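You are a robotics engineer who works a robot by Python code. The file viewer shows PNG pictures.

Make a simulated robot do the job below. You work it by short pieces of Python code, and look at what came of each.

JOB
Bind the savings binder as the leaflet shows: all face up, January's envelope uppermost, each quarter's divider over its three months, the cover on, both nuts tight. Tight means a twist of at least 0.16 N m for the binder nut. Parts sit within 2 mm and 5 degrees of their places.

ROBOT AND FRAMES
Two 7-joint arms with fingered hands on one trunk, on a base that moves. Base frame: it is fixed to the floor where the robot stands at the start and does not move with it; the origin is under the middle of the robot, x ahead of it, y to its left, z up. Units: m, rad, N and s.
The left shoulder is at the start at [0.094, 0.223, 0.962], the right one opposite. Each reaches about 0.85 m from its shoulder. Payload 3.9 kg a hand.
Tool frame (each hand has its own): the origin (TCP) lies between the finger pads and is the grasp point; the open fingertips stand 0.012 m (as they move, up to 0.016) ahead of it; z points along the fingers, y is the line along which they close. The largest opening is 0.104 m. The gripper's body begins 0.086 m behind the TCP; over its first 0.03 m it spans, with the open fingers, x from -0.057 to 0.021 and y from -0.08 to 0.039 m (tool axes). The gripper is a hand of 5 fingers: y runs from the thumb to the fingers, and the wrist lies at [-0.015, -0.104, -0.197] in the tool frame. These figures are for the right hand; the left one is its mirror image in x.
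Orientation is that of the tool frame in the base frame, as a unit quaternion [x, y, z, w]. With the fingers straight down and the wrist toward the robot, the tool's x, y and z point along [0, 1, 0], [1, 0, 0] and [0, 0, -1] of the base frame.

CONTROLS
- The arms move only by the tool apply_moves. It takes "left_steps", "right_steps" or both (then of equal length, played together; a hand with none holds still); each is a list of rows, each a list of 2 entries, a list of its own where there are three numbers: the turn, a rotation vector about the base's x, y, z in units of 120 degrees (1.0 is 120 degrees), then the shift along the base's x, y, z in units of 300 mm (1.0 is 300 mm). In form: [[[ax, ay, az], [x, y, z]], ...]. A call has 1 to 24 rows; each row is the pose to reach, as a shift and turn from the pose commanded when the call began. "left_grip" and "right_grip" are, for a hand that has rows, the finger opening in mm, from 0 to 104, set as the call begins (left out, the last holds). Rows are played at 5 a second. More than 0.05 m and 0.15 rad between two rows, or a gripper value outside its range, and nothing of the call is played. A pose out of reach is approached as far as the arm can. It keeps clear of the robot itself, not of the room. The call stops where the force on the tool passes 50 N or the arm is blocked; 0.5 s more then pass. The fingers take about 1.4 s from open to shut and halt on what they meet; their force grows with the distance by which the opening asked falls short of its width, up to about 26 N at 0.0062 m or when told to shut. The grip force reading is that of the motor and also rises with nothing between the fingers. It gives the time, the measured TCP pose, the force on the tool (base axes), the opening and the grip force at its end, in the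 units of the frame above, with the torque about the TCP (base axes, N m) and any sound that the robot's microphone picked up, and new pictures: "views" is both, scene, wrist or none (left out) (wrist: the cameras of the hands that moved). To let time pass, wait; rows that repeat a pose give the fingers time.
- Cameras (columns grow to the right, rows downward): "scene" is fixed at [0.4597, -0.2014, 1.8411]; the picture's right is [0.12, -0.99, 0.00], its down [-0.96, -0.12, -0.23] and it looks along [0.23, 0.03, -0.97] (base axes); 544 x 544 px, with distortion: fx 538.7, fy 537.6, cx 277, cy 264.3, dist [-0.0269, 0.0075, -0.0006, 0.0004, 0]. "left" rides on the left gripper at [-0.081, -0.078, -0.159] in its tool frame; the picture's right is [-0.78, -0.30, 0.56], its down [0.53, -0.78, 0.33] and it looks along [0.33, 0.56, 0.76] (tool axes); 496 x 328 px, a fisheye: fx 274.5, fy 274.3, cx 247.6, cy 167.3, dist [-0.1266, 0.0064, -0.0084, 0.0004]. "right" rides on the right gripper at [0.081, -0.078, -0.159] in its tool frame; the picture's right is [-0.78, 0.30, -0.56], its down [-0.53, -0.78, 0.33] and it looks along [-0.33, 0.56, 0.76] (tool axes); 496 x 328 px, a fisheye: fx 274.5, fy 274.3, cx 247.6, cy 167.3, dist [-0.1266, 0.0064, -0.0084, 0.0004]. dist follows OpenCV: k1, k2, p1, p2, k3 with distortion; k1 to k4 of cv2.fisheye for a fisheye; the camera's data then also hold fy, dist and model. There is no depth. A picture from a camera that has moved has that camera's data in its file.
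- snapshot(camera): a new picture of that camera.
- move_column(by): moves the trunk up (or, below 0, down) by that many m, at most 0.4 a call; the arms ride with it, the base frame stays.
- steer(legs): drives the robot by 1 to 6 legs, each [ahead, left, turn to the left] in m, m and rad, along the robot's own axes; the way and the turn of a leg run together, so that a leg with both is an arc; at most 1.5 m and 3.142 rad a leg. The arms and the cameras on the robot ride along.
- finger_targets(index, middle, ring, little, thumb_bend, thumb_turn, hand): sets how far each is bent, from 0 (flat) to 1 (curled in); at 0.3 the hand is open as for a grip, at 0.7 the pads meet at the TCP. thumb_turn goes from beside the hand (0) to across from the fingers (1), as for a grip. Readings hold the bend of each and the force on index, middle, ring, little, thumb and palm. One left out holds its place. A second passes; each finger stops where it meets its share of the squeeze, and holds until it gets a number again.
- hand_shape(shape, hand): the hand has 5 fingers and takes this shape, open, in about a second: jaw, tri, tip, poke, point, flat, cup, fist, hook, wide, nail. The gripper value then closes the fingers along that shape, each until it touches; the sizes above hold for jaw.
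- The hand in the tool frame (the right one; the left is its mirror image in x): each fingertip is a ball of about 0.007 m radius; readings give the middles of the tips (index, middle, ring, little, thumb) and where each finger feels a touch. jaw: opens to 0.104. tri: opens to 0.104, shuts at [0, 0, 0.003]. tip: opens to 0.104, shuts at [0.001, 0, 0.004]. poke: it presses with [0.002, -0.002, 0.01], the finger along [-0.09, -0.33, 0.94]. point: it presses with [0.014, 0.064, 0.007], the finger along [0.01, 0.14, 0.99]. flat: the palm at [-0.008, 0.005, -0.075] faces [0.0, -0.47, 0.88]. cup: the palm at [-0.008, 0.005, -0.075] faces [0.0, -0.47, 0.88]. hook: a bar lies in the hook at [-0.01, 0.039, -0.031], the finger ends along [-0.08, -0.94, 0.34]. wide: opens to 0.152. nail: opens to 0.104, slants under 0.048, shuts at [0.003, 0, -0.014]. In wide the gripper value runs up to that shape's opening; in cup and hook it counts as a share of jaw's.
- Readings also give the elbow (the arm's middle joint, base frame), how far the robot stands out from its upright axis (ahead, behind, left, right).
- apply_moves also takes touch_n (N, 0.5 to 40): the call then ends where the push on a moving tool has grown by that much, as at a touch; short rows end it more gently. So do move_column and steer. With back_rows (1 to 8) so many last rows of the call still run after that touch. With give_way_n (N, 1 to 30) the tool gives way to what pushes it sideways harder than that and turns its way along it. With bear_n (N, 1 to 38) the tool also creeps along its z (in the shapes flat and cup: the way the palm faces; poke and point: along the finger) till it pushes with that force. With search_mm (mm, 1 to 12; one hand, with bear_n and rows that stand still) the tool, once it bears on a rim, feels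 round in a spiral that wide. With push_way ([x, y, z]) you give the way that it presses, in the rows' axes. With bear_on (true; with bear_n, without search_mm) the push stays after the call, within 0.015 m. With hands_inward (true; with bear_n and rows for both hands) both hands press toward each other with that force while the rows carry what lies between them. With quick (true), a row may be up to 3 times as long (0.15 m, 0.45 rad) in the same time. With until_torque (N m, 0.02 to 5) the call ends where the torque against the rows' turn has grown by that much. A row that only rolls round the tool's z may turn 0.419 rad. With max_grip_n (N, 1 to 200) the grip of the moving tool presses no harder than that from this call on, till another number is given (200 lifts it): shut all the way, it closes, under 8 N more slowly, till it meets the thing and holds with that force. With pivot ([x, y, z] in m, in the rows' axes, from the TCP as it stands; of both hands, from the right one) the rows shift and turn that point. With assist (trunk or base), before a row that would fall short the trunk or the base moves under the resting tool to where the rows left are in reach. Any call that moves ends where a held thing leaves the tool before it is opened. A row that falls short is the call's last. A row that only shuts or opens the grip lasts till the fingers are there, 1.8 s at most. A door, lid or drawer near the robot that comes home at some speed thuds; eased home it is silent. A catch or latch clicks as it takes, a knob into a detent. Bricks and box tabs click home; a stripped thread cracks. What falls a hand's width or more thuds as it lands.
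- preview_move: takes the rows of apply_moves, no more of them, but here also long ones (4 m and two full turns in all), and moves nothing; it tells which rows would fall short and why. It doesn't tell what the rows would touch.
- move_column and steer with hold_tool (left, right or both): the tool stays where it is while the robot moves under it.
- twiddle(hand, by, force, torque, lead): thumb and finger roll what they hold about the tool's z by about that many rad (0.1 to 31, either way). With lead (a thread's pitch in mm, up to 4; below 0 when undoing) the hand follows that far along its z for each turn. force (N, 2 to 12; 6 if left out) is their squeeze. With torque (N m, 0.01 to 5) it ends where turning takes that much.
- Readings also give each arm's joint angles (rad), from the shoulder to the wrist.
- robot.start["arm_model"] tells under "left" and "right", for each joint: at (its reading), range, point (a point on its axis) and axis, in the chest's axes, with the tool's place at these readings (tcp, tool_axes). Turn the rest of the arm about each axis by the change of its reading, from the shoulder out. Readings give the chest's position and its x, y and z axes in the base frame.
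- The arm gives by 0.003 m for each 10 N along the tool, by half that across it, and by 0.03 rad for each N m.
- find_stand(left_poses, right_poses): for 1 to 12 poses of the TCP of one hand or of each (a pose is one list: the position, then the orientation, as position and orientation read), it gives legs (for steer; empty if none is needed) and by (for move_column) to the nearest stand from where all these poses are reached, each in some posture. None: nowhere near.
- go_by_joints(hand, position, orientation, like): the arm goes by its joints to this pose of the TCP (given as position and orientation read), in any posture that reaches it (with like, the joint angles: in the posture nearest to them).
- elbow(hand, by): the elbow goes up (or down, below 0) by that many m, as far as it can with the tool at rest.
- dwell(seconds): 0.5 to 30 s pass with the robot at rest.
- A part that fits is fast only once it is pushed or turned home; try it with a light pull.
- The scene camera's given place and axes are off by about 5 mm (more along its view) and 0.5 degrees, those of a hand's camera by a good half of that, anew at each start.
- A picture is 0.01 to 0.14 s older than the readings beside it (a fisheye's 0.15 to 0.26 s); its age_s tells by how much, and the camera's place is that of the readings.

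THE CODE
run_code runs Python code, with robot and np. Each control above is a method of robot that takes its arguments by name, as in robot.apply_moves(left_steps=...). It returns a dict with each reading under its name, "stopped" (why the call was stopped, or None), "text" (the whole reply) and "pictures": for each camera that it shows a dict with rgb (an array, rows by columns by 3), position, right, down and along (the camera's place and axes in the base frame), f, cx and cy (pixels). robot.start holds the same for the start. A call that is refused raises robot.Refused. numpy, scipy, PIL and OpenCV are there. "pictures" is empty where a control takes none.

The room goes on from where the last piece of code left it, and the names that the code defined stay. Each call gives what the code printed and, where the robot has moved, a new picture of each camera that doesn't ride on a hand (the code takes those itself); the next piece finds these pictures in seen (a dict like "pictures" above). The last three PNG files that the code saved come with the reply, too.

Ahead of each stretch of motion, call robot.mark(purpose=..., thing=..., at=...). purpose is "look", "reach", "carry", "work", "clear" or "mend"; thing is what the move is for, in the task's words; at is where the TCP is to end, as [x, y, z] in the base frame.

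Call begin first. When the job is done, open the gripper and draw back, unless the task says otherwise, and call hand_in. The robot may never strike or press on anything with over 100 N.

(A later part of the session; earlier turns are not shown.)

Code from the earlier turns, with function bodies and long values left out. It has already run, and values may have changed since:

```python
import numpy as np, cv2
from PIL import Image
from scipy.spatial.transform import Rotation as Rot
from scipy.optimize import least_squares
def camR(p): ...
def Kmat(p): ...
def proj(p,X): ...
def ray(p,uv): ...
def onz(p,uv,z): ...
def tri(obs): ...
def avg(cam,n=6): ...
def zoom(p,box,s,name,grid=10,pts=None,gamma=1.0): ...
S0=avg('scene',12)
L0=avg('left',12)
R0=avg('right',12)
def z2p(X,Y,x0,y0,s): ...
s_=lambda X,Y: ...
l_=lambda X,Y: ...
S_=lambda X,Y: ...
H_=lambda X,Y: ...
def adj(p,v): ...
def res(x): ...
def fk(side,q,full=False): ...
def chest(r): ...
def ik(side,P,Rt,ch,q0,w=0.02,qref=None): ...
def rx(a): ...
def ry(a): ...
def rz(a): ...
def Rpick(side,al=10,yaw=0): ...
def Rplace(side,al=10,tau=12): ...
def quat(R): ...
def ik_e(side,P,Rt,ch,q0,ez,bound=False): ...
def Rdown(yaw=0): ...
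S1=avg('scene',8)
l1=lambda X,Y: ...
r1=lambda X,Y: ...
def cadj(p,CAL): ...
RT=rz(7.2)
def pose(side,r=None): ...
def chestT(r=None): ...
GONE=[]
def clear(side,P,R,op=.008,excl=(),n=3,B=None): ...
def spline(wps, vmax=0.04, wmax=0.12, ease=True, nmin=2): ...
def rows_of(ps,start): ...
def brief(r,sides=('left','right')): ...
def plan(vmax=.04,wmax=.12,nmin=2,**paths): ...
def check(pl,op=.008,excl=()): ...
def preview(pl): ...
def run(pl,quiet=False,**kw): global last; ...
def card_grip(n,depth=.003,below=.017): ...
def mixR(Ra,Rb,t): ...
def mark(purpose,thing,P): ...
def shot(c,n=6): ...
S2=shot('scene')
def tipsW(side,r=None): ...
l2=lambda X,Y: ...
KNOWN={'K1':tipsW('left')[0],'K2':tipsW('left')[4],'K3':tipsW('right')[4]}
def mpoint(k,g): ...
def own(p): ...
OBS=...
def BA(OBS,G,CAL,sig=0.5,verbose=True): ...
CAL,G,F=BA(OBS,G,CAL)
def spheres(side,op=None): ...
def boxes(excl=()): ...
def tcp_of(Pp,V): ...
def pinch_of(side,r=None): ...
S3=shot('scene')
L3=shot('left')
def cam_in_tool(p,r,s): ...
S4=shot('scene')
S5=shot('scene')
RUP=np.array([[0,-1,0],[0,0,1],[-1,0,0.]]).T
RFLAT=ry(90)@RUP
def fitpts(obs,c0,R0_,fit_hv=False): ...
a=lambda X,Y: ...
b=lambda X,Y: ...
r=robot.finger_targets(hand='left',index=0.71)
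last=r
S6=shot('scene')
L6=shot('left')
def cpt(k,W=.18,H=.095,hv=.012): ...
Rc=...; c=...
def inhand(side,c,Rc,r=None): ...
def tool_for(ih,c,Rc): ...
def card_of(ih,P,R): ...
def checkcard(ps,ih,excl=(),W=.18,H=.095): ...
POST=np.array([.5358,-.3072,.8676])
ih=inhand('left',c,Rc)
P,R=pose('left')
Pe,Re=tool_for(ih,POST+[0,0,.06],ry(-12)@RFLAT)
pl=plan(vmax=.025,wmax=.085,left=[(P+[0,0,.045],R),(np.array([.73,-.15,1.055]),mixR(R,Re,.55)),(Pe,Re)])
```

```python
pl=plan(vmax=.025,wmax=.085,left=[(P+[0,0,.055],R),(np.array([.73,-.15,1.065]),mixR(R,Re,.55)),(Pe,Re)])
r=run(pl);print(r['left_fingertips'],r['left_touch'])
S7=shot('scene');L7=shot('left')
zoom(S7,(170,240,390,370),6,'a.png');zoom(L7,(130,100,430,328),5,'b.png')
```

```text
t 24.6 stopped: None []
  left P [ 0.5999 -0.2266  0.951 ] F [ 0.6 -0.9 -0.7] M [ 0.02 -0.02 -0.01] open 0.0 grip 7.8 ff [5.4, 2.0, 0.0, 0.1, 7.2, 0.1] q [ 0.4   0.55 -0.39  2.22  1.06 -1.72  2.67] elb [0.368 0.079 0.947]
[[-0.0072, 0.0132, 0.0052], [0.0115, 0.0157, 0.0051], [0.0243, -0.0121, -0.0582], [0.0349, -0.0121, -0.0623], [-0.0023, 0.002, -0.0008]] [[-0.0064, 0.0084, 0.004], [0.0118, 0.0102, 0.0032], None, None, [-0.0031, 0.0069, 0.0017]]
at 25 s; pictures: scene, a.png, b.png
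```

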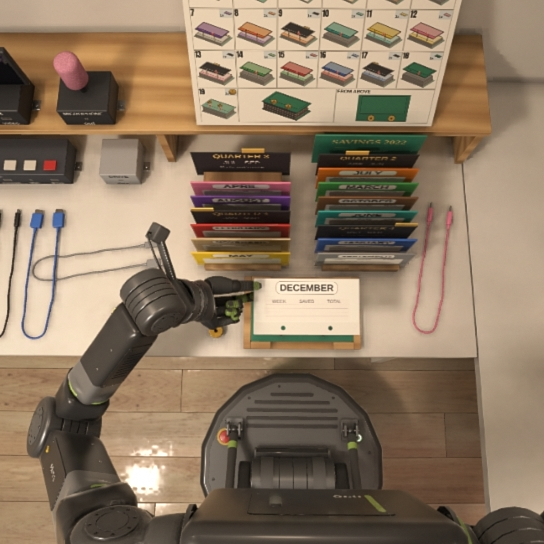

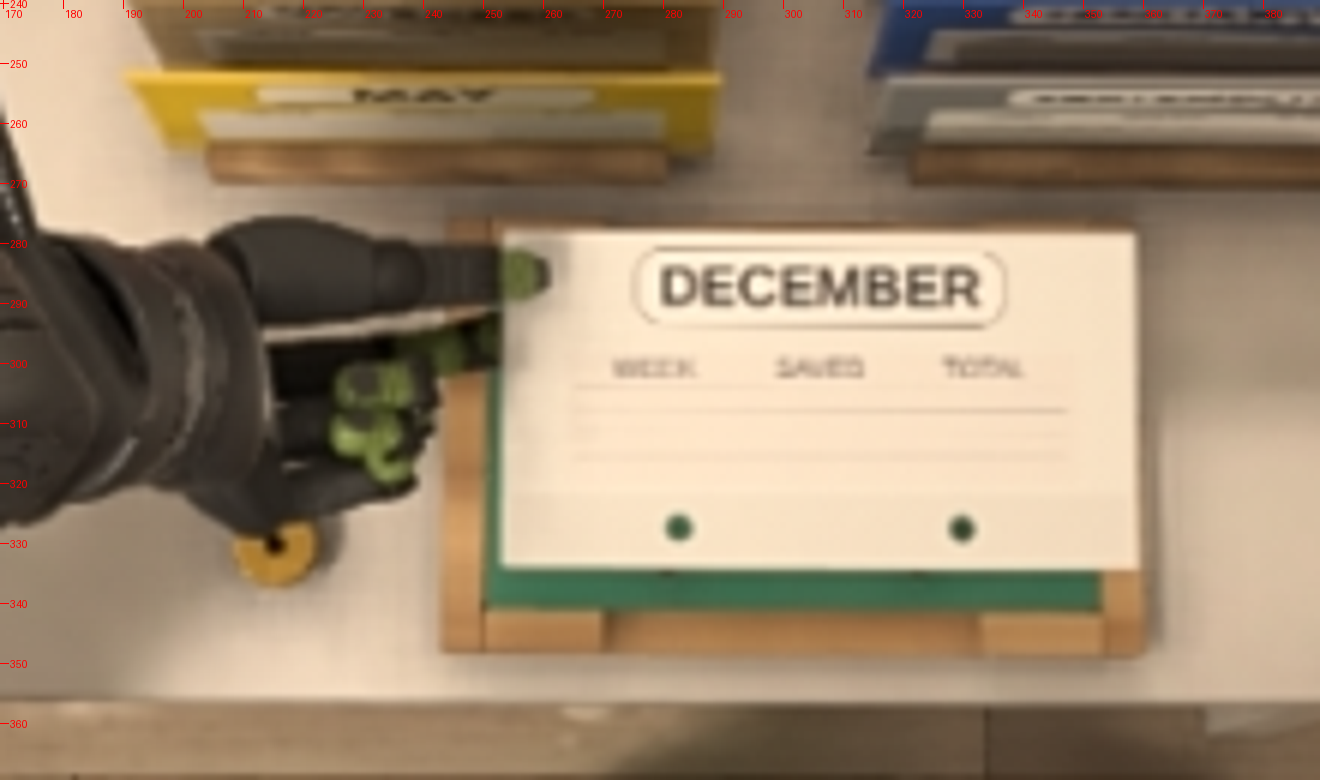

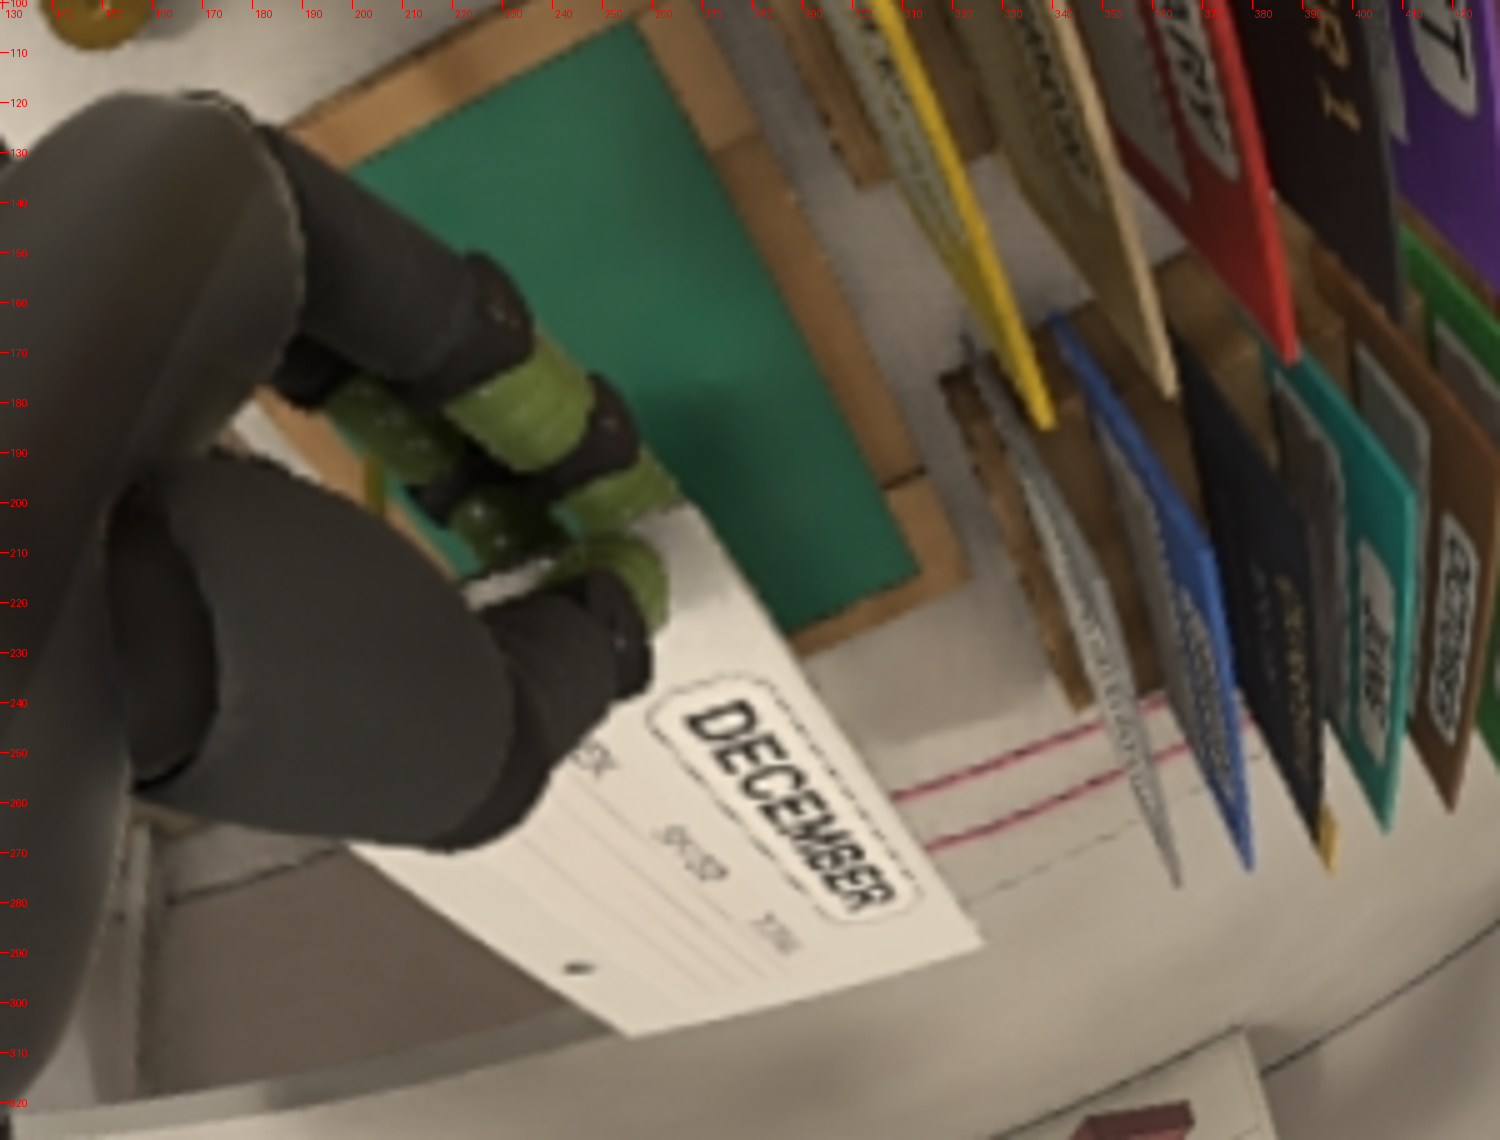

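```python
b7=lambda X,Y:z2p(X,Y,130,100,5)
for k,v in dict(green_fl=(635,18),green_fr=(920,571),may_tr=(1047,429),nov_tr=(1172,398),feb_tr=(1295,361),jan_tl=(1210,548),jan_tr=(1251,873),sep_tl=(1103,580),sep_tr=(1180,888),jun_tl=(1413,490),jun_tr=(1388,833),oct_tr=(1452,812),jan_bl=(1052,312)).items(): OBS.append((k,L7,b7(*v)))
b3=lambda X,Y:z2p(X,Y,180,150,6)
for k,v in dict(dec_tl=(568,336),dec_tr=(1071,611),apr_tl=(565,535),apr_tr=(1075,724),aug_tl=(560,745),aug_bl=(50,963),q3_tl=(568,157),jul_tl=(1135,647),mar_tl=(1138,746)).items(): OBS.append((k,L3,b3(*v)))
KNOWN['K10']=tipsW('left')[4]; OBS.append(('K10',S7,z2p(519,275,170,240,6)))
CAL,G,F=BA(OBS,G,CAL)
for k in('dec_tl','may_tl','sep_tr','postL_top','postR_top','green_fl'): print(k,(mpoint(k,G)@RT).round(4))
Sall=dict(S0);Sall['rgb']=np.mean([x['rgb'].astype(float) for x in(S0,S1,S2,S3,S4,S5,S6)],0).round().astype(np.uint8)
pp=np.array([mpoint(k,G) for k in('postL_top','postR_top','postL_bot','postR_bot')])
zoom(Sall,(270,318,340,345),20,'a.png',grid=2,pts=proj(cadj(S0,CAL),pp))
i1=zoom(L0,(465,145,496,200),14,None,pts=proj(cadj(L0,CAL),pp));i2=zoom(R0,(105,135,165,190),14,None,pts=proj(cadj(R0,CAL),pp))
Image.fromarray(np.hstack([np.array(i1),np.array(i2)])).save('b.png')
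zoom(S7,(270,318,340,345),20,'c.png',grid=2)
```

```text
scene rms 0.26 [] 
left rms 0.46 [('jul_tl', [0.3, 1.4]), ('mar_tl', [1.6, 0.5])] [-1.2  0.1 -0.7  1.3  0.3  4.7]
right rms 0.42 [] [ 0.2  0.3  0.4  0.7 -1.   3.4]
left rms 0.52 [('apr_tr', [-1.4, -0.3]), ('mar_tl', [1.4, -1.7])] [ 0.4 -0.3 -0.1 -0.8 -3.  -1.4]
right rms 0.44 [('postR_bot', [-0.5, -1.5])] [ 0.  -0.1 -0.   0.5 -0.6 -0.6]
left rms 0.24 [] [-0.1 -0.  -0.2 -0.3  1.4 -0.3]
scene rms 0.53 [] 
left rms 0.75 [] 
left rms 0.55 [] 
right rms 0.28 [] 
left rms 0.42 [] [ 0.1  0.   0.4 -1.8 -1.   0.2]
left rms 0.16 [] [ 0.  -0.1  0.2 -0.3 -1.2 -0.3]
scene rms 0.28 [] 
{'scene': [0.0017, 0.0061, -0.0028, 0.0009, 0.0002, -0.0055], 'left': [-0.0003, -0.0007, 0.0083, 0.0045, 0.0029, 0.0006], 'right': [0.0012, 0.0026, -0.001, 0.0029, -0.0017, 0.0025]}
yaw 7.1386+-0.0923, X0 0.6736+-0.0006, dX 0.0240+-0.0001, Z0 0.9014+-0.0007, dZ 0.0079+-0.0001, YL -0.1922+-0.0013, YR -0.4216+-0.0013, W 0.1797+-0.0004, H 0.0945+-0.0005, CW 0.1952+-0.0006, CH 0.1128+-0.0007, cZ 0.9826+-0.0008, cX 0.8655+-0.0008, tX 0.5790+-0.0007, tY -0.3068+-0.0013, tZ 0.8117+-0.0011, pX 0.5355+-0.0008, pS 0.0800+-0.0007, pZ 0.8669+-0.0019
dec_tl [ 0.8176 -0.1032  0.9486]
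may_tl [ 0.6735 -0.103   0.9014]
sep_tr [ 0.6731 -0.5122  0.9014]
postL_top [ 0.5353 -0.2673  0.8669]
postR_top [ 0.5352 -0.3473  0.8669]
green_fl [ 0.6352 -0.2099  0.8117]
at 25 s; pictures: a.png, b.png, c.png
```

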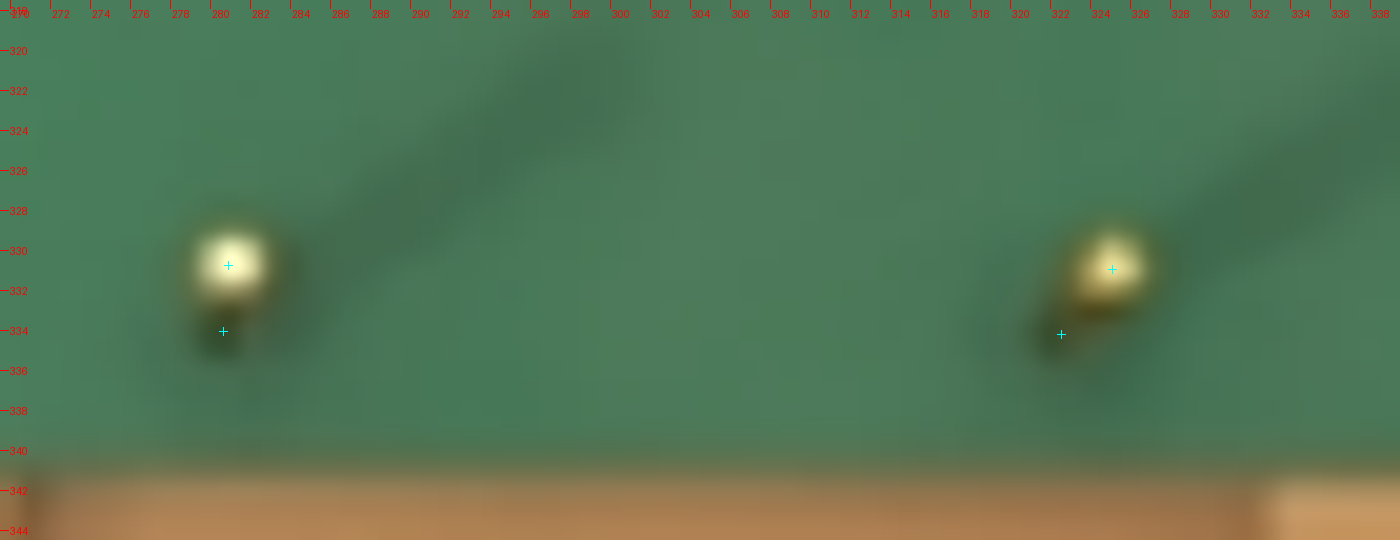

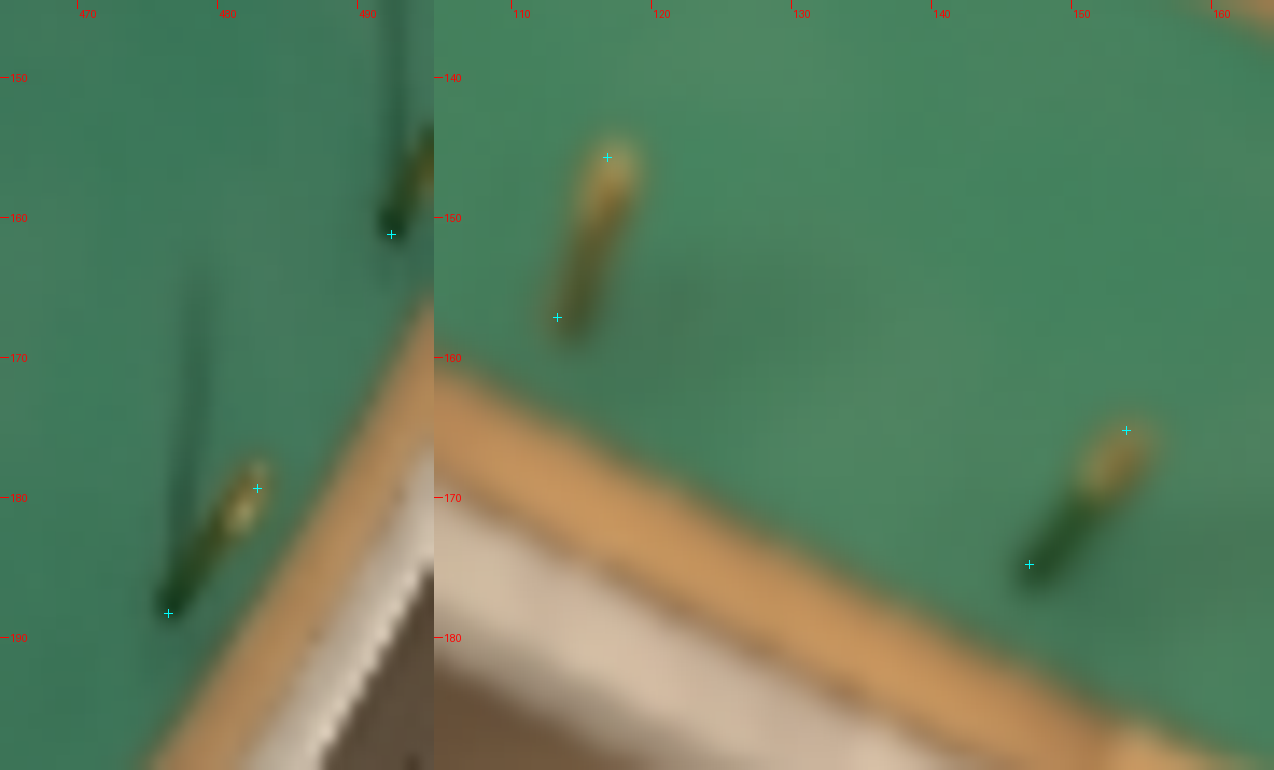

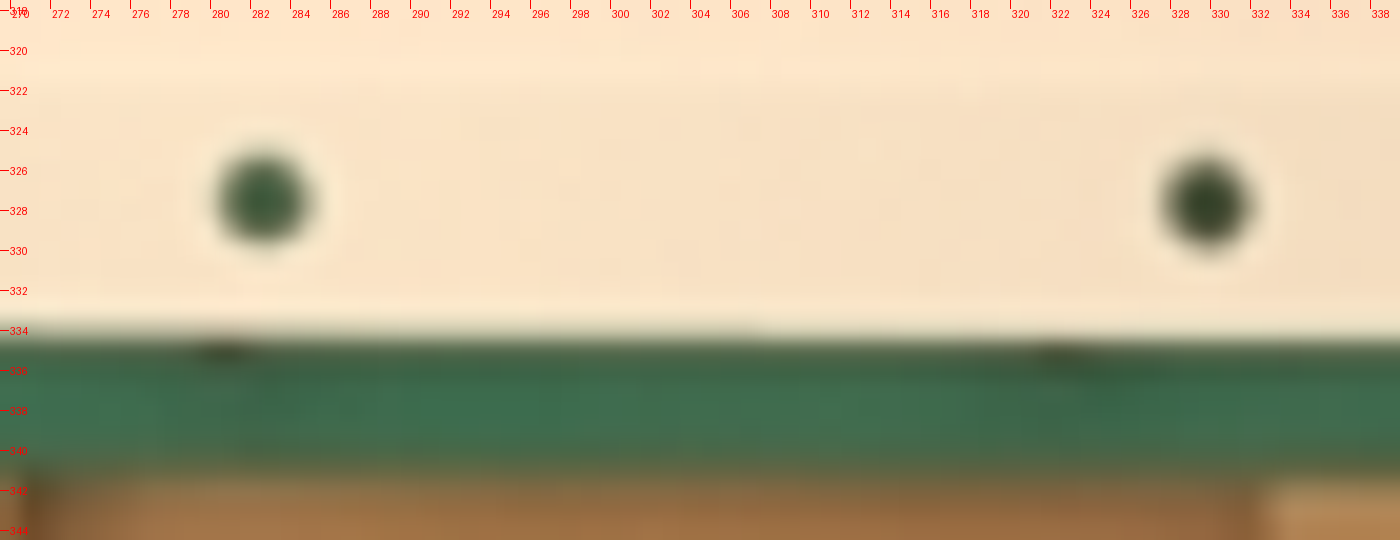

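```python
from scipy.ndimage import map_coordinates,gaussian_filter
from scipy.optimize import minimize
def dims(n): return (.195,.1125,.0125,.003) if n=='cov' else (.18,.095,.012,.0025)
def samples(n,side,cam):
    W,H,hv,t=dims(n); sg=1 if side=='right' else -1; S=[]   # sg*u>0 is the held end
    tab={'q1':(-.095,-.045),'q2':(-.048,.003),'q3':(-.003,.048),'q4':(.045,.095)}.get(n,(9,9))
    for u in np.linspace(-W/2+.005,W/2-.005,22):
        if not tab[0]<u<tab[1] and sg*u<W/2-(.018 if cam=='scene' else .025): S.append((u,H-hv,0,1))
        if cam=='scene' or sg*u<-.02: S.append((u,-hv,0,-1))
    for v in np.linspace(-hv+.005,H-hv-.005,14):
        S.append((-sg*W/2,v,-sg,0))
        if cam=='scene' and v<H-hv-.04: S.append((sg*W/2,v,sg,0))
    S=np.array(S); return np.c_[S[:,:2],np.zeros(len(S))],np.c_[S[:,2:],np.zeros(len(S))]
def samp(img,uv): return np.stack([map_coordinates(img[...,k],[uv[...,1],uv[...,0]],order=1,mode='nearest') for k in range(3)],-1)
def geom(pc,Q,N,c,Rc,t):
    X=Q@Rc.T+c; vis=((N@Rc.T)*(RT.T@pc['position']-X)).sum(1)>0
    X=X-np.outer(vis*t*.6,Rc[:,2]); uv=proj(pc,X@RT.T)
    T=np.cross(N,[0,0,1.])@Rc.T; tg=proj(pc,(X+T*.001)@RT.T)-uv; tg/=np.linalg.norm(tg,axis=1,keepdims=True)
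    nn=np.c_[tg[:,1],-tg[:,0]]; o=proj(pc,(X+N@Rc.T*.001)@RT.T)-uv; nn*=np.sign((nn*o).sum(1))[:,None]
    return uv,nn,tg,X
def hole_px(p,uv0,rad=4.2):
    img=p['rgb'].astype(float); uv=np.array(uv0,float)
    for _ in range(4):
        an=np.linspace(0,2*np.pi,24,endpoint=False); ref=np.median(samp(img,uv+rad*np.c_[np.cos(an),np.sin(an)]),0)
        g=np.arange(-rad,rad+.01,.25); D=np.stack(np.meshgrid(g,g),-1).reshape(-1,2); D=D[np.linalg.norm(D,axis=1)<rad-.4]
        d=np.linalg.norm(samp(img,uv+D)-ref,axis=1); m=np.percentile(d,85); w=np.clip((d/m-.35)/.3,0,1)
        uv=uv+(D*w[:,None]).sum(0)/w.sum()
    return uv,m
def fitcard(n,side,Sp,Hp,c0,R0_,coarse=True,holes=True,name='a.png',ang=10,seed=0):
    W,H,hv,t=dims(n); piv=np.array([(W/2-.006)*(1 if side=='right' else -1),H-hv-.016,0])
    V_=[(cadj(p,CAL),p['rgb'].astype(float))+samples(n,side,p['cam']) for p in(Sp,Hp)]
    def un(x):
        R=R0_@Rot.from_rotvec(x[3:]).as_matrix(); return c0+R0_@(piv+x[:3])-R@piv,R
    x=np.zeros(6)
    if coarse:
        rng=np.random.default_rng(seed)
        def feat(a): 
            a=np.log(a+12); return np.concatenate([(a-a.mean(-1,keepdims=True))*3,a.mean(-1,keepdims=True)],-1)
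        def fs(img,uv): return feat(samp(img,uv))
        refs=[]
        for pc,img,Q,N in V_:
            pts=np.array([(u,v,0) for u in np.linspace(-.06,.06,7) for v in(H-hv-.0045,.008)]+[(np.sign(-piv[0])*(W/2-.009),v,0) for v in np.linspace(.01,.07,8)])
            if pc['cam']!='scene': pts=pts[(pts[:,0]*piv[0]<0)|(pts[:,1]>.05)]
            refs.append(np.median(fs(img,proj(pc,(pts@R0_.T+c0)@RT.T)),0))
        def score(x,d):
            c,R=un(x); s=0
            for (pc,img,Q,N),ref in zip(V_,refs):
                uv,nn,_,_=geom(pc,Q,N,c,R,t); fi=fs(img,uv-d*nn); fo=fs(img,uv+d*nn)
                li=np.exp(-((fi-ref)**2).sum(1)/.25); lo=np.exp(-((fo-ref)**2).sum(1)/.25)
                s+=np.mean(li*(.3+np.minimum(np.linalg.norm(fi-fo,axis=1),.4)/.4)-.3*lo)
            return s-.01*((x[:3]/.003)**2).sum()
        sd=np.r_[.002,.002,.0015,np.radians([ang,ang,ang*.7])]; mu=x
        for it in range(9):
            Xs=mu+sd*rng.standard_normal((150 if it<3 else 70,6));Xs[0]=mu; sc=np.array([score(v,max(1.5,4-it*.6)) for v in Xs]); E=Xs[np.argsort(-sc)[:10]]; mu=.5*E.mean(0)+.5*E[0]; sd=.25*sd+.75*np.sqrt(((E-mu)**2).mean(0))
        x=mu
    for rngpx in(3.5,2.5,2,1.5):
        c,R=un(x); M=[]
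        for pc,img,Q,N in V_:
            uv,nn,tg,_=geom(pc,Q,N,c,R,t); s=np.arange(-rngpx-.75,rngpx+.76,.125)
            pr=np.mean([samp(img,uv[:,None]+s[None,:,None]*nn[:,None]+k*tg[:,None]) for k in(-1.5,-.5,.5,1.5)],0)
            g=np.linalg.norm(pr[:,12:]-pr[:,:-12],axis=2); sc=s[6:-6]; j=(g*np.exp(-.5*(sc/rngpx/1.2)**2)).argmax(1); off=[];ok=[]
            for i,jj in enumerate(j):
                lo,hi=max(0,jj-7),min(len(sc),jj+8); w=np.maximum(g[i,lo:hi]-.6*g[i,lo:hi].max(),0)+1e-9; off.append((w*sc[lo:hi]).sum()/w.sum()); ok.append(g[i,jj]>9 and 0<jj<len(sc)-1)
            ok=np.array(ok)&(uv[:,0]>2)&(uv[:,0]<img.shape[1]-3)&(uv[:,1]>2)&(uv[:,1]<img.shape[0]-3)
            M.append((uv+np.array(off)[:,None]*nn,nn,ok))
        hp=lambda c,R:proj(V_[0][0],(np.array([[-.04,0,-t/2],[.04,0,-t/2]])@R.T+c)@RT.T)
        hs=[hole_px(Sp,u) for u in hp(c,R)] if holes else []
        def f(x):
            c,R=un(x); r=[]
            for (pc,img,Q,N),(m,nn,ok),w in zip(V_,M,(1/.25,1/.6)): r.append(w*(((geom(pc,Q,N,c,R,t)[0]-m)*nn).sum(1))[ok])
            for (u,m),h in zip(hs,hp(c,R)):
                if m>15: r+=[(h-u)/.2]*2
            return np.concatenate(r)
        s=least_squares(f,x,loss='soft_l1',x_scale=[.001]*3+[.01]*3); x=s.x
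    c,R=un(x); out=[]
    for (pc,img,Q,N),(m,nn,ok) in zip(V_,M):
        e=((geom(pc,Q,N,c,R,t)[0]-m)*nn).sum(1)[ok]; out.append('%s %d/%d med %.2f'%(pc['cam'],ok.sum(),len(ok),np.median(np.abs(e))))
    print('fit',out,'hole res px',[(np.round(u-h,2).tolist(),int(m)) for (u,m),h in zip(hs,hp(c,R))])
    if name:
        ims=[]
        for (pc,img,Q,N),p in zip(V_,(Sp,Hp)):
            uv=np.r_[geom(pc,Q,N,c,R,t)[0][::2],proj(pc,(np.array([[-.04,0,0],[.04,0,0],piv])@R.T+c)@RT.T)]; m=(uv.min(0)+uv.max(0))/2; hw=(85,65) if p is Sp else (102,78)
            ims.append(np.array(zoom(p,(int(m[0])-hw[0],int(m[1])-hw[1],int(m[0])+hw[0],int(m[1])+hw[1]),4.2 if p is Sp else 3.5,None,pts=uv))[:545,:712])
        Image.fromarray(np.hstack(ims)).save(name)
    return c,R
def report(c,Rc):
    hl=c+Rc@[-.04,0,0];hr=c+Rc@[.04,0,0]
    print('holes - post tips (mm): L',((hl-POST-[0,.04,0])*1000).round(1),'R',((hr-POST+[0,.04,0])*1000).round(1),'rot vs flat',np.degrees(Rot.from_matrix(Rc@RFLAT.T).as_rotvec()).round(1))
POST=np.array([.5353,-.3073,.869]); PYAW=G['yaw']-7.2
import time;t0=time.time()
c,Rc=fitcard('dec','left',S7,L7,*card_of(ih,*pose('left')));report(c,Rc);print(time.time()-t0,PYAW)
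print('tips in card',((tipsW('left')@RT-c)@Rc).round(4))
```

```text
fit ['scene 64/64 med 0.08', 'left 42/42 med 0.14'] hole res px [([0.01, 0.42], 205), ([0.07, 0.42], 207)]
holes - post tips (mm): L [-1.5 -2.4 65.7] R [-1.2 -2.4 62.4] rot vs flat [ 2.4 -7.5  0.1]
2.5016229152679443 -0.061418911484611094
tips in card [[-0.0847  0.0736 -0.0089]
 [-0.0819  0.055  -0.0098]
 [-0.128   0.0362  0.0398]
 [-0.1296  0.0252  0.0421]
 [-0.0854  0.0695  0.004 ]]
at 25 s; pictures: a.png
```

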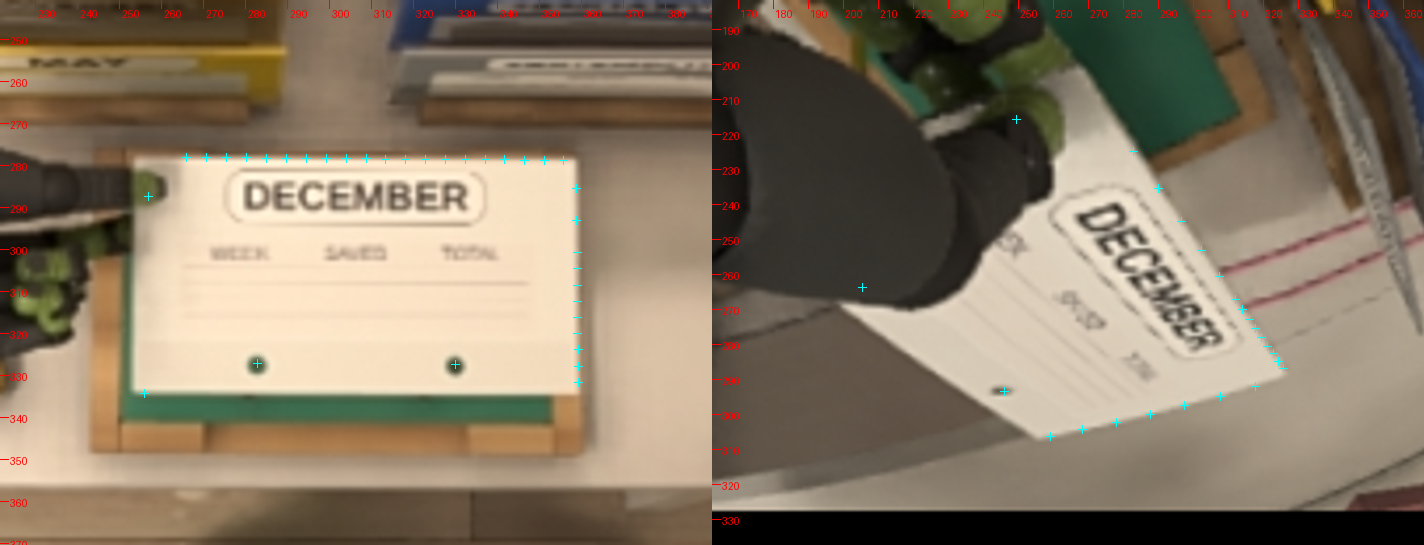

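```python
def dims(n): return (.195,.1125,.0125,.003) if n=='cov' else (.18,.095,.011,.0025)
c,Rc=fitcard('dec','left',S7,L7,c,Rc,coarse=False,name=None);report(c,Rc)
ih=inhand('left',c,Rc); Rgoal=rz(PYAW)@ry(-8)@RFLAT
for dz in(.008,-.02,-.035): print(dz,clear('left',*tool_for(ih,POST+[0,0,dz],Rgoal)))
pl=plan(vmax=.018,left=[tool_for(ih,POST+[0,0,.009],Rgoal)])
r=run(pl)
S8=shot('scene');L8=shot('left')
c,Rc=fitcard('dec','left',S8,L8,*card_of(ih,*pose('left')),coarse=False);report(*card_of(ih,*pose('left')));report(c,Rc)
zoom(S8,(270,318,340,345),20,'c.png',grid=2)
```

```text
fit ['scene 64/64 med 0.07', 'left 42/42 med 0.14'] hole res px [([0.01, -0.13], 205), ([0.06, -0.12], 207)]
holes - post tips (mm): L [-2.4 -2.4 65.7] R [-2.1 -2.4 62.3] rot vs flat [ 2.4 -7.5  0.1]
0.008 [(np.float64(41.3), 'tray', 7), (np.float64(49.9), 'table', 7), (np.float64(52.5), 'nutA', 7)]
-0.02 [(np.float64(14.2), 'tray', 6), (np.float64(21.9), 'table', 7), (np.float64(31.1), 'nutA', 8)]
-0.035 [(np.float64(-0.8), 'tray', 6), (np.float64(6.9), 'table', 7), (np.float64(16.2), 'nutA', 19)]
t 25.8 stopped: None []
  left P [ 0.6053 -0.2242  0.8953] F [ 0.   0.8 -0.3] M [ 0.02  0.04 -0.01] open 0.0 grip 7.4 ff [5.4, 2.0, 0.1, 0.1, 7.2, 0.0] q [ 0.26  0.56 -0.39  2.14  1.   -1.54  2.51] elb [0.328 0.087 0.935]
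fit ['scene 64/64 med 0.08', 'left 42/42 med 0.26'] hole res px [([-0.01, -0.26], 184), ([0.01, -0.19], 191)]
holes - post tips (mm): L [ 3.  -0.6 11. ] R [ 3.3 -0.6 10.9] rot vs flat [ 0.  -8.2  0.2]
holes - post tips (mm): L [ 2.8  0.5 12.1] R [ 3.   0.5 12.5] rot vs flat [-0.2 -8.2  0.2]
at 26 s; pictures: scene, a.png, c.png
```

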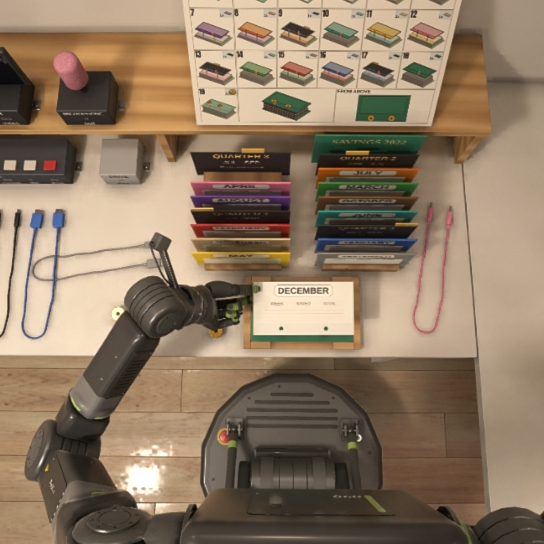

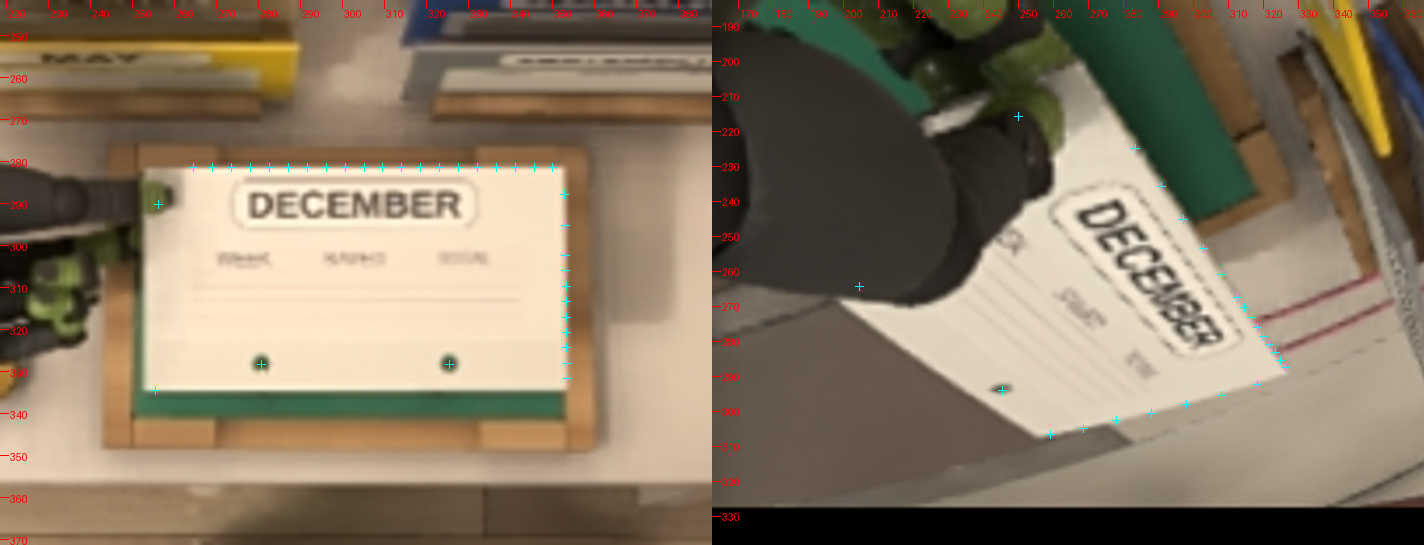

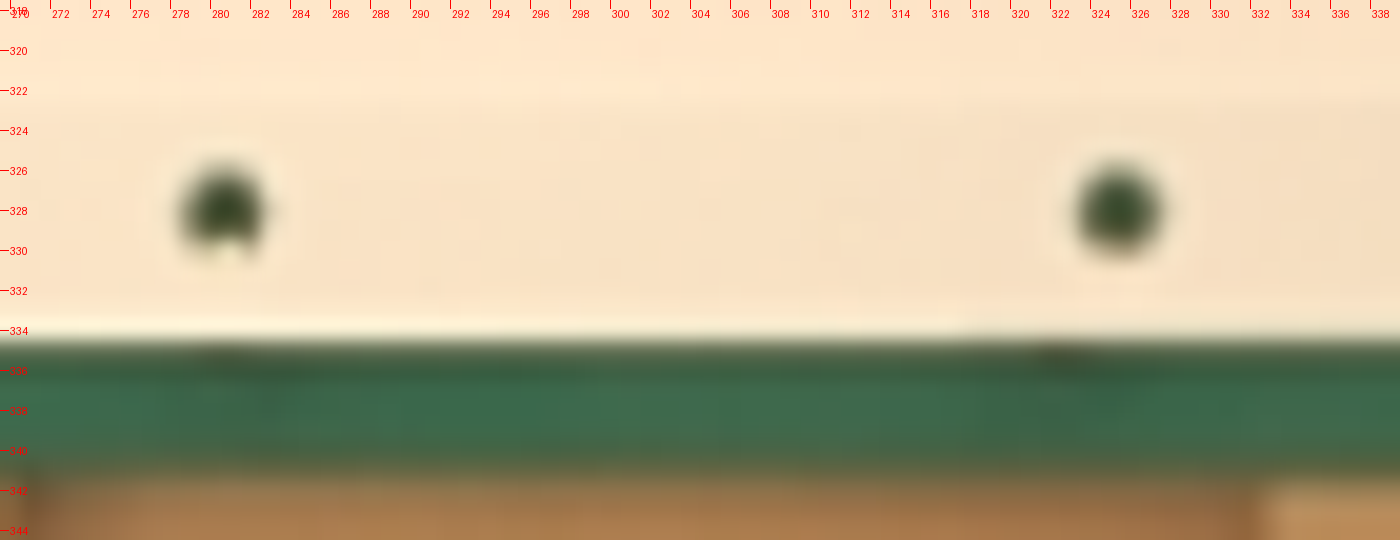

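```python
CMD={s:pose(s) for s in('left','right')}; ERR=[]
def run(pl,quiet=False,ref=None,**kw):
    # ref: pose taken as the commanded one when the call begins (default: the measured pose)
    global last
    n=len(next(iter(pl.values()))); start={s:(ref[s] if ref else pose(s)) for s in pl}
    for i in range(0,n,24):
        r=robot.apply_moves(**{s+'_steps':rows_of(ps[i:i+24],start[s]) for s,ps in pl.items()},**kw); last=r
        for s,ps in pl.items():
            e=ps[i:i+24][-1]; d=e[0]-start[s][0]; CMD[s]=(CMD[s][0]+d,e[1]@start[s][1].T@CMD[s][1]); start[s]=e
            if r['stopped']: CMD[s]=pose(s)
            ERR.append((s,d,pose(s)[0]-CMD[s][0],Rot.from_matrix(pose(s)[1]@CMD[s][1].T).as_rotvec()))
        if r['stopped']: break
    if not quiet:
        brief(r,tuple(pl))
        for s in pl: print('   vs target mm',((pose(s)[0]-pl[s][-1][0])*1000).round(1),'vs tracked',((pose(s)[0]-CMD[s][0])*1000).round(1),np.degrees(ERR[-1][3]).round(2))
    return r
ih=inhand('left',c,Rc)
pl=plan(vmax=.004,left=[tool_for(ih,POST+[0,0,.005],Rgoal)])
r=run(pl)
S8=shot('scene');L8=shot('left')
c,Rc=fitcard('dec','left',S8,L8,*card_of(ih,*pose('left')),coarse=False,holes=False);report(*card_of(ih,*pose('left')));report(c,Rc)
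zoom(S8,(270,318,340,345),20,'c.png',grid=2)
```

```text
t 26.9 stopped: None []
  left P [ 0.6031 -0.2244  0.8866] F [ 0.   0.1 -0.1] M [ 0.01 -0.01 -0.02] open 0.0 grip 7.6 ff [5.4, 2.1, 0.1, 0.0, 7.2, 0.0] q [ 0.24  0.56 -0.39  2.13  0.99 -1.52  2.5 ] elb [0.322 0.084 0.934]
   vs target mm [ 0.4  0.7 -1.5] vs tracked [ 0.4  0.7 -1.5] [-0.18 -0.22  0.18]
fit ['scene 64/64 med 0.08', 'left 42/42 med 0.35'] hole res px []
holes - post tips (mm): L [0.7 0.4 3.4] R [0.8 0.4 3.6] rot vs flat [-0.2 -8.2  0.1]
holes - post tips (mm): L [ 0.3 -0.4  3.6] R [ 0.8 -0.3  2.9] rot vs flat [ 0.6 -8.3  0.3]
at 27 s; pictures: scene, a.png, c.png
```

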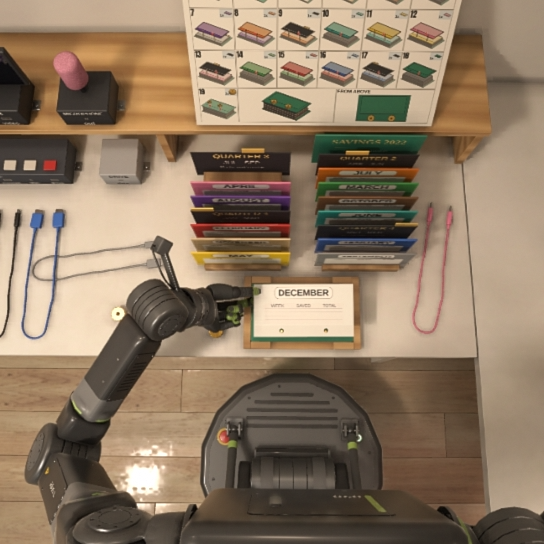

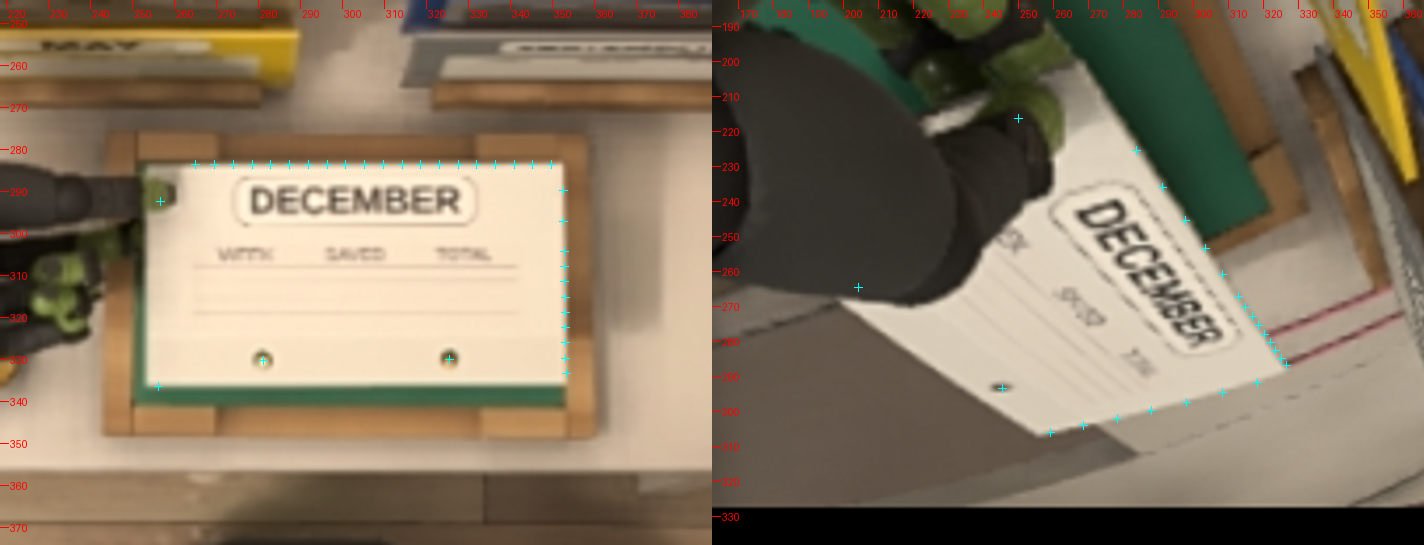

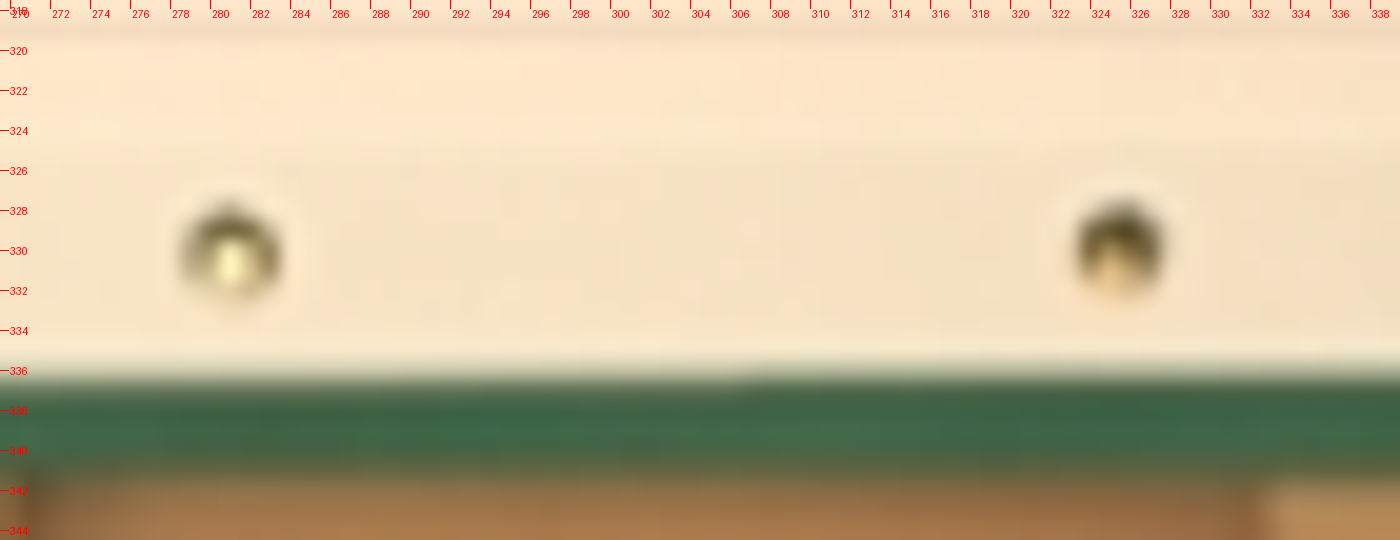

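```python
P,R=pose('left')
pl=plan(vmax=.005,left=[(P+[-.0006,.0003,-.004],R),(P+[-.0006,.0003,-.028],R)])
r=run(pl);print(r['left_fingertips'])
S9=shot('scene');L9=shot('left')
c,Rc=fitcard('dec','left',S9,L9,*card_of(ih,*pose('left')),coarse=False,holes=False);report(*card_of(ih,*pose('left')));report(c,Rc)
```

```text
t 28.3 stopped: None []
  left P [ 0.6021 -0.2238  0.8581] F [-0.4  0.1 -0.2] M [ 0.06 -0.01 -0.02] open 0.0 grip 7.4 ff [5.4, 2.1, 0.0, 0.0, 7.2, 0.0] q [ 0.19  0.55 -0.41  2.08  0.95 -1.45  2.44] elb [0.309 0.084 0.93 ]
   vs target mm [-0.4  0.2 -0.5] vs tracked [-0.   0.9 -2. ] [-0.18 -0.22  0.18]
[[-0.0072, 0.0132, 0.0052], [0.0115, 0.0157, 0.0051], [0.0243, -0.0121, -0.0582], [0.0349, -0.0121, -0.0623], [-0.0023, 0.002, -0.0008]]
fit ['scene 64/64 med 0.06', 'left 41/42 med 0.20'] hole res px []
holes - post tips (mm): L [ -0.4   1.  -25.1] R [ -0.2   1.  -24.9] rot vs flat [-0.2 -8.2  0.1]
holes - post tips (mm): L [ -0.7   0.1 -25.1] R [ -0.3   0.1 -25.5] rot vs flat [ 0.3 -8.2  0.3]
at 28 s; pictures: scene, a.png
```

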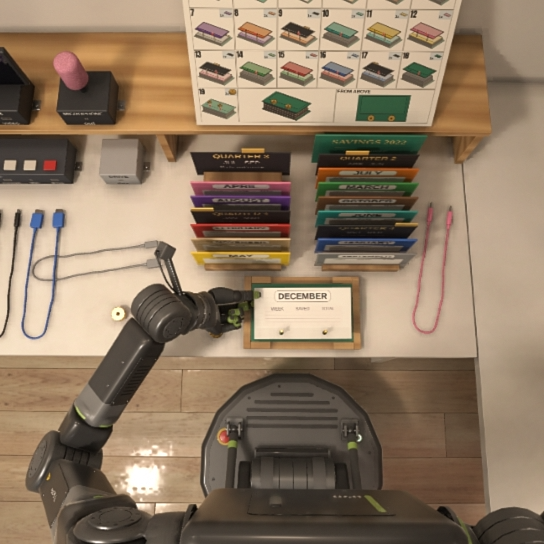

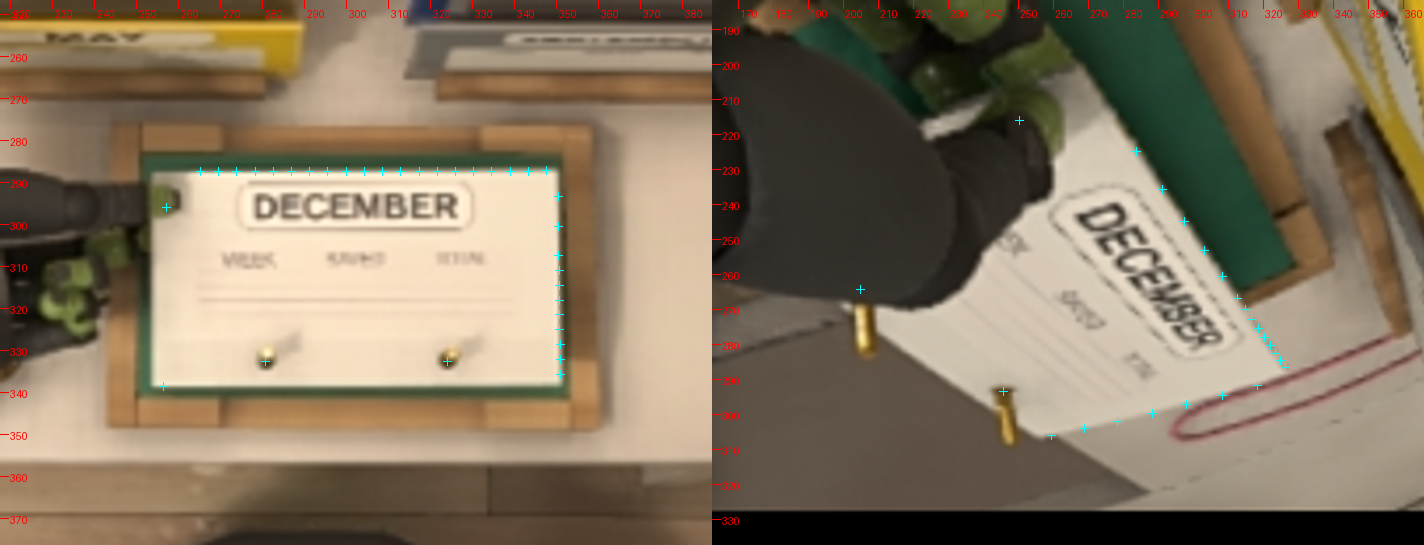

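```python
print('card axes in tool',ih[1].T.round(3))
zoom(L9,(190,255,270,320),12,'b.png',pts=proj(cadj(L9,CAL),pp))
mark('clear',"December's envelope",[.61,-.13,.95])
r=robot.finger_targets(hand='left',thumb_bend=0.68); last=r; brief(r,('left',))
Sa=shot('scene',2)
P,R=pose('left')
pl=plan(vmax=.025,left=[(P+[0,.02,0],R),(P+[0,.05,.02],R),(P+[0,.10,.09],R)]);check(pl)
r=run(pl)
Sb=shot('scene');Lb=shot('left')
Image.fromarray(np.hstack([np.array(zoom(x,(220,260,380,360),4.5,None)) for x in(Sa,Sb)])).save('a.png')
zoom(Lb,(130,60,430,328),4,'c.png')
```

```text
card axes in tool [[ 0.201 -0.344  0.917]
 [-0.977 -0.142  0.161]
 [ 0.075 -0.928 -0.364]]
t 29.2 stopped: None []
  left P [ 0.6021 -0.2237  0.8577] F [-0.2  0.1 -0.3] M [ 0.01 -0.    0.01] open 0.0123 grip 0.3 ff [0.1, 0.0, 0.0, 0.1, 0.1, 0.0] q [ 0.18  0.55 -0.41  2.08  0.95 -1.45  2.44] elb [0.304 0.084 0.929]
left 6 rows; min clearance (np.float64(9.4), 'tray', 6, 0) end [(np.float64(61.6), 'may', 1), (np.float64(82.6), 'nov', 0), (np.float64(103.5), 'nutA', 6)]
t 31.6 stopped: None []
  left P [ 0.6034 -0.1266  0.9459] F [-0.6  1.   0.9] M [-0.04  0.01 -0.03] open 0.0096 grip 0.1 ff [0.1, 0.1, 0.0, 0.0, 0.1, 0.0] q [ 0.21  0.79 -0.13  2.15  1.31 -1.58  2.41] elb [0.308 0.148 0.98 ]
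   vs target mm [ 1.3 -2.9 -1.8] vs tracked [ 1.3 -1.9 -4.2] [-0.24 -0.19  0.04]
at 32 s; pictures: scene, b.png, a.png, c.png
```

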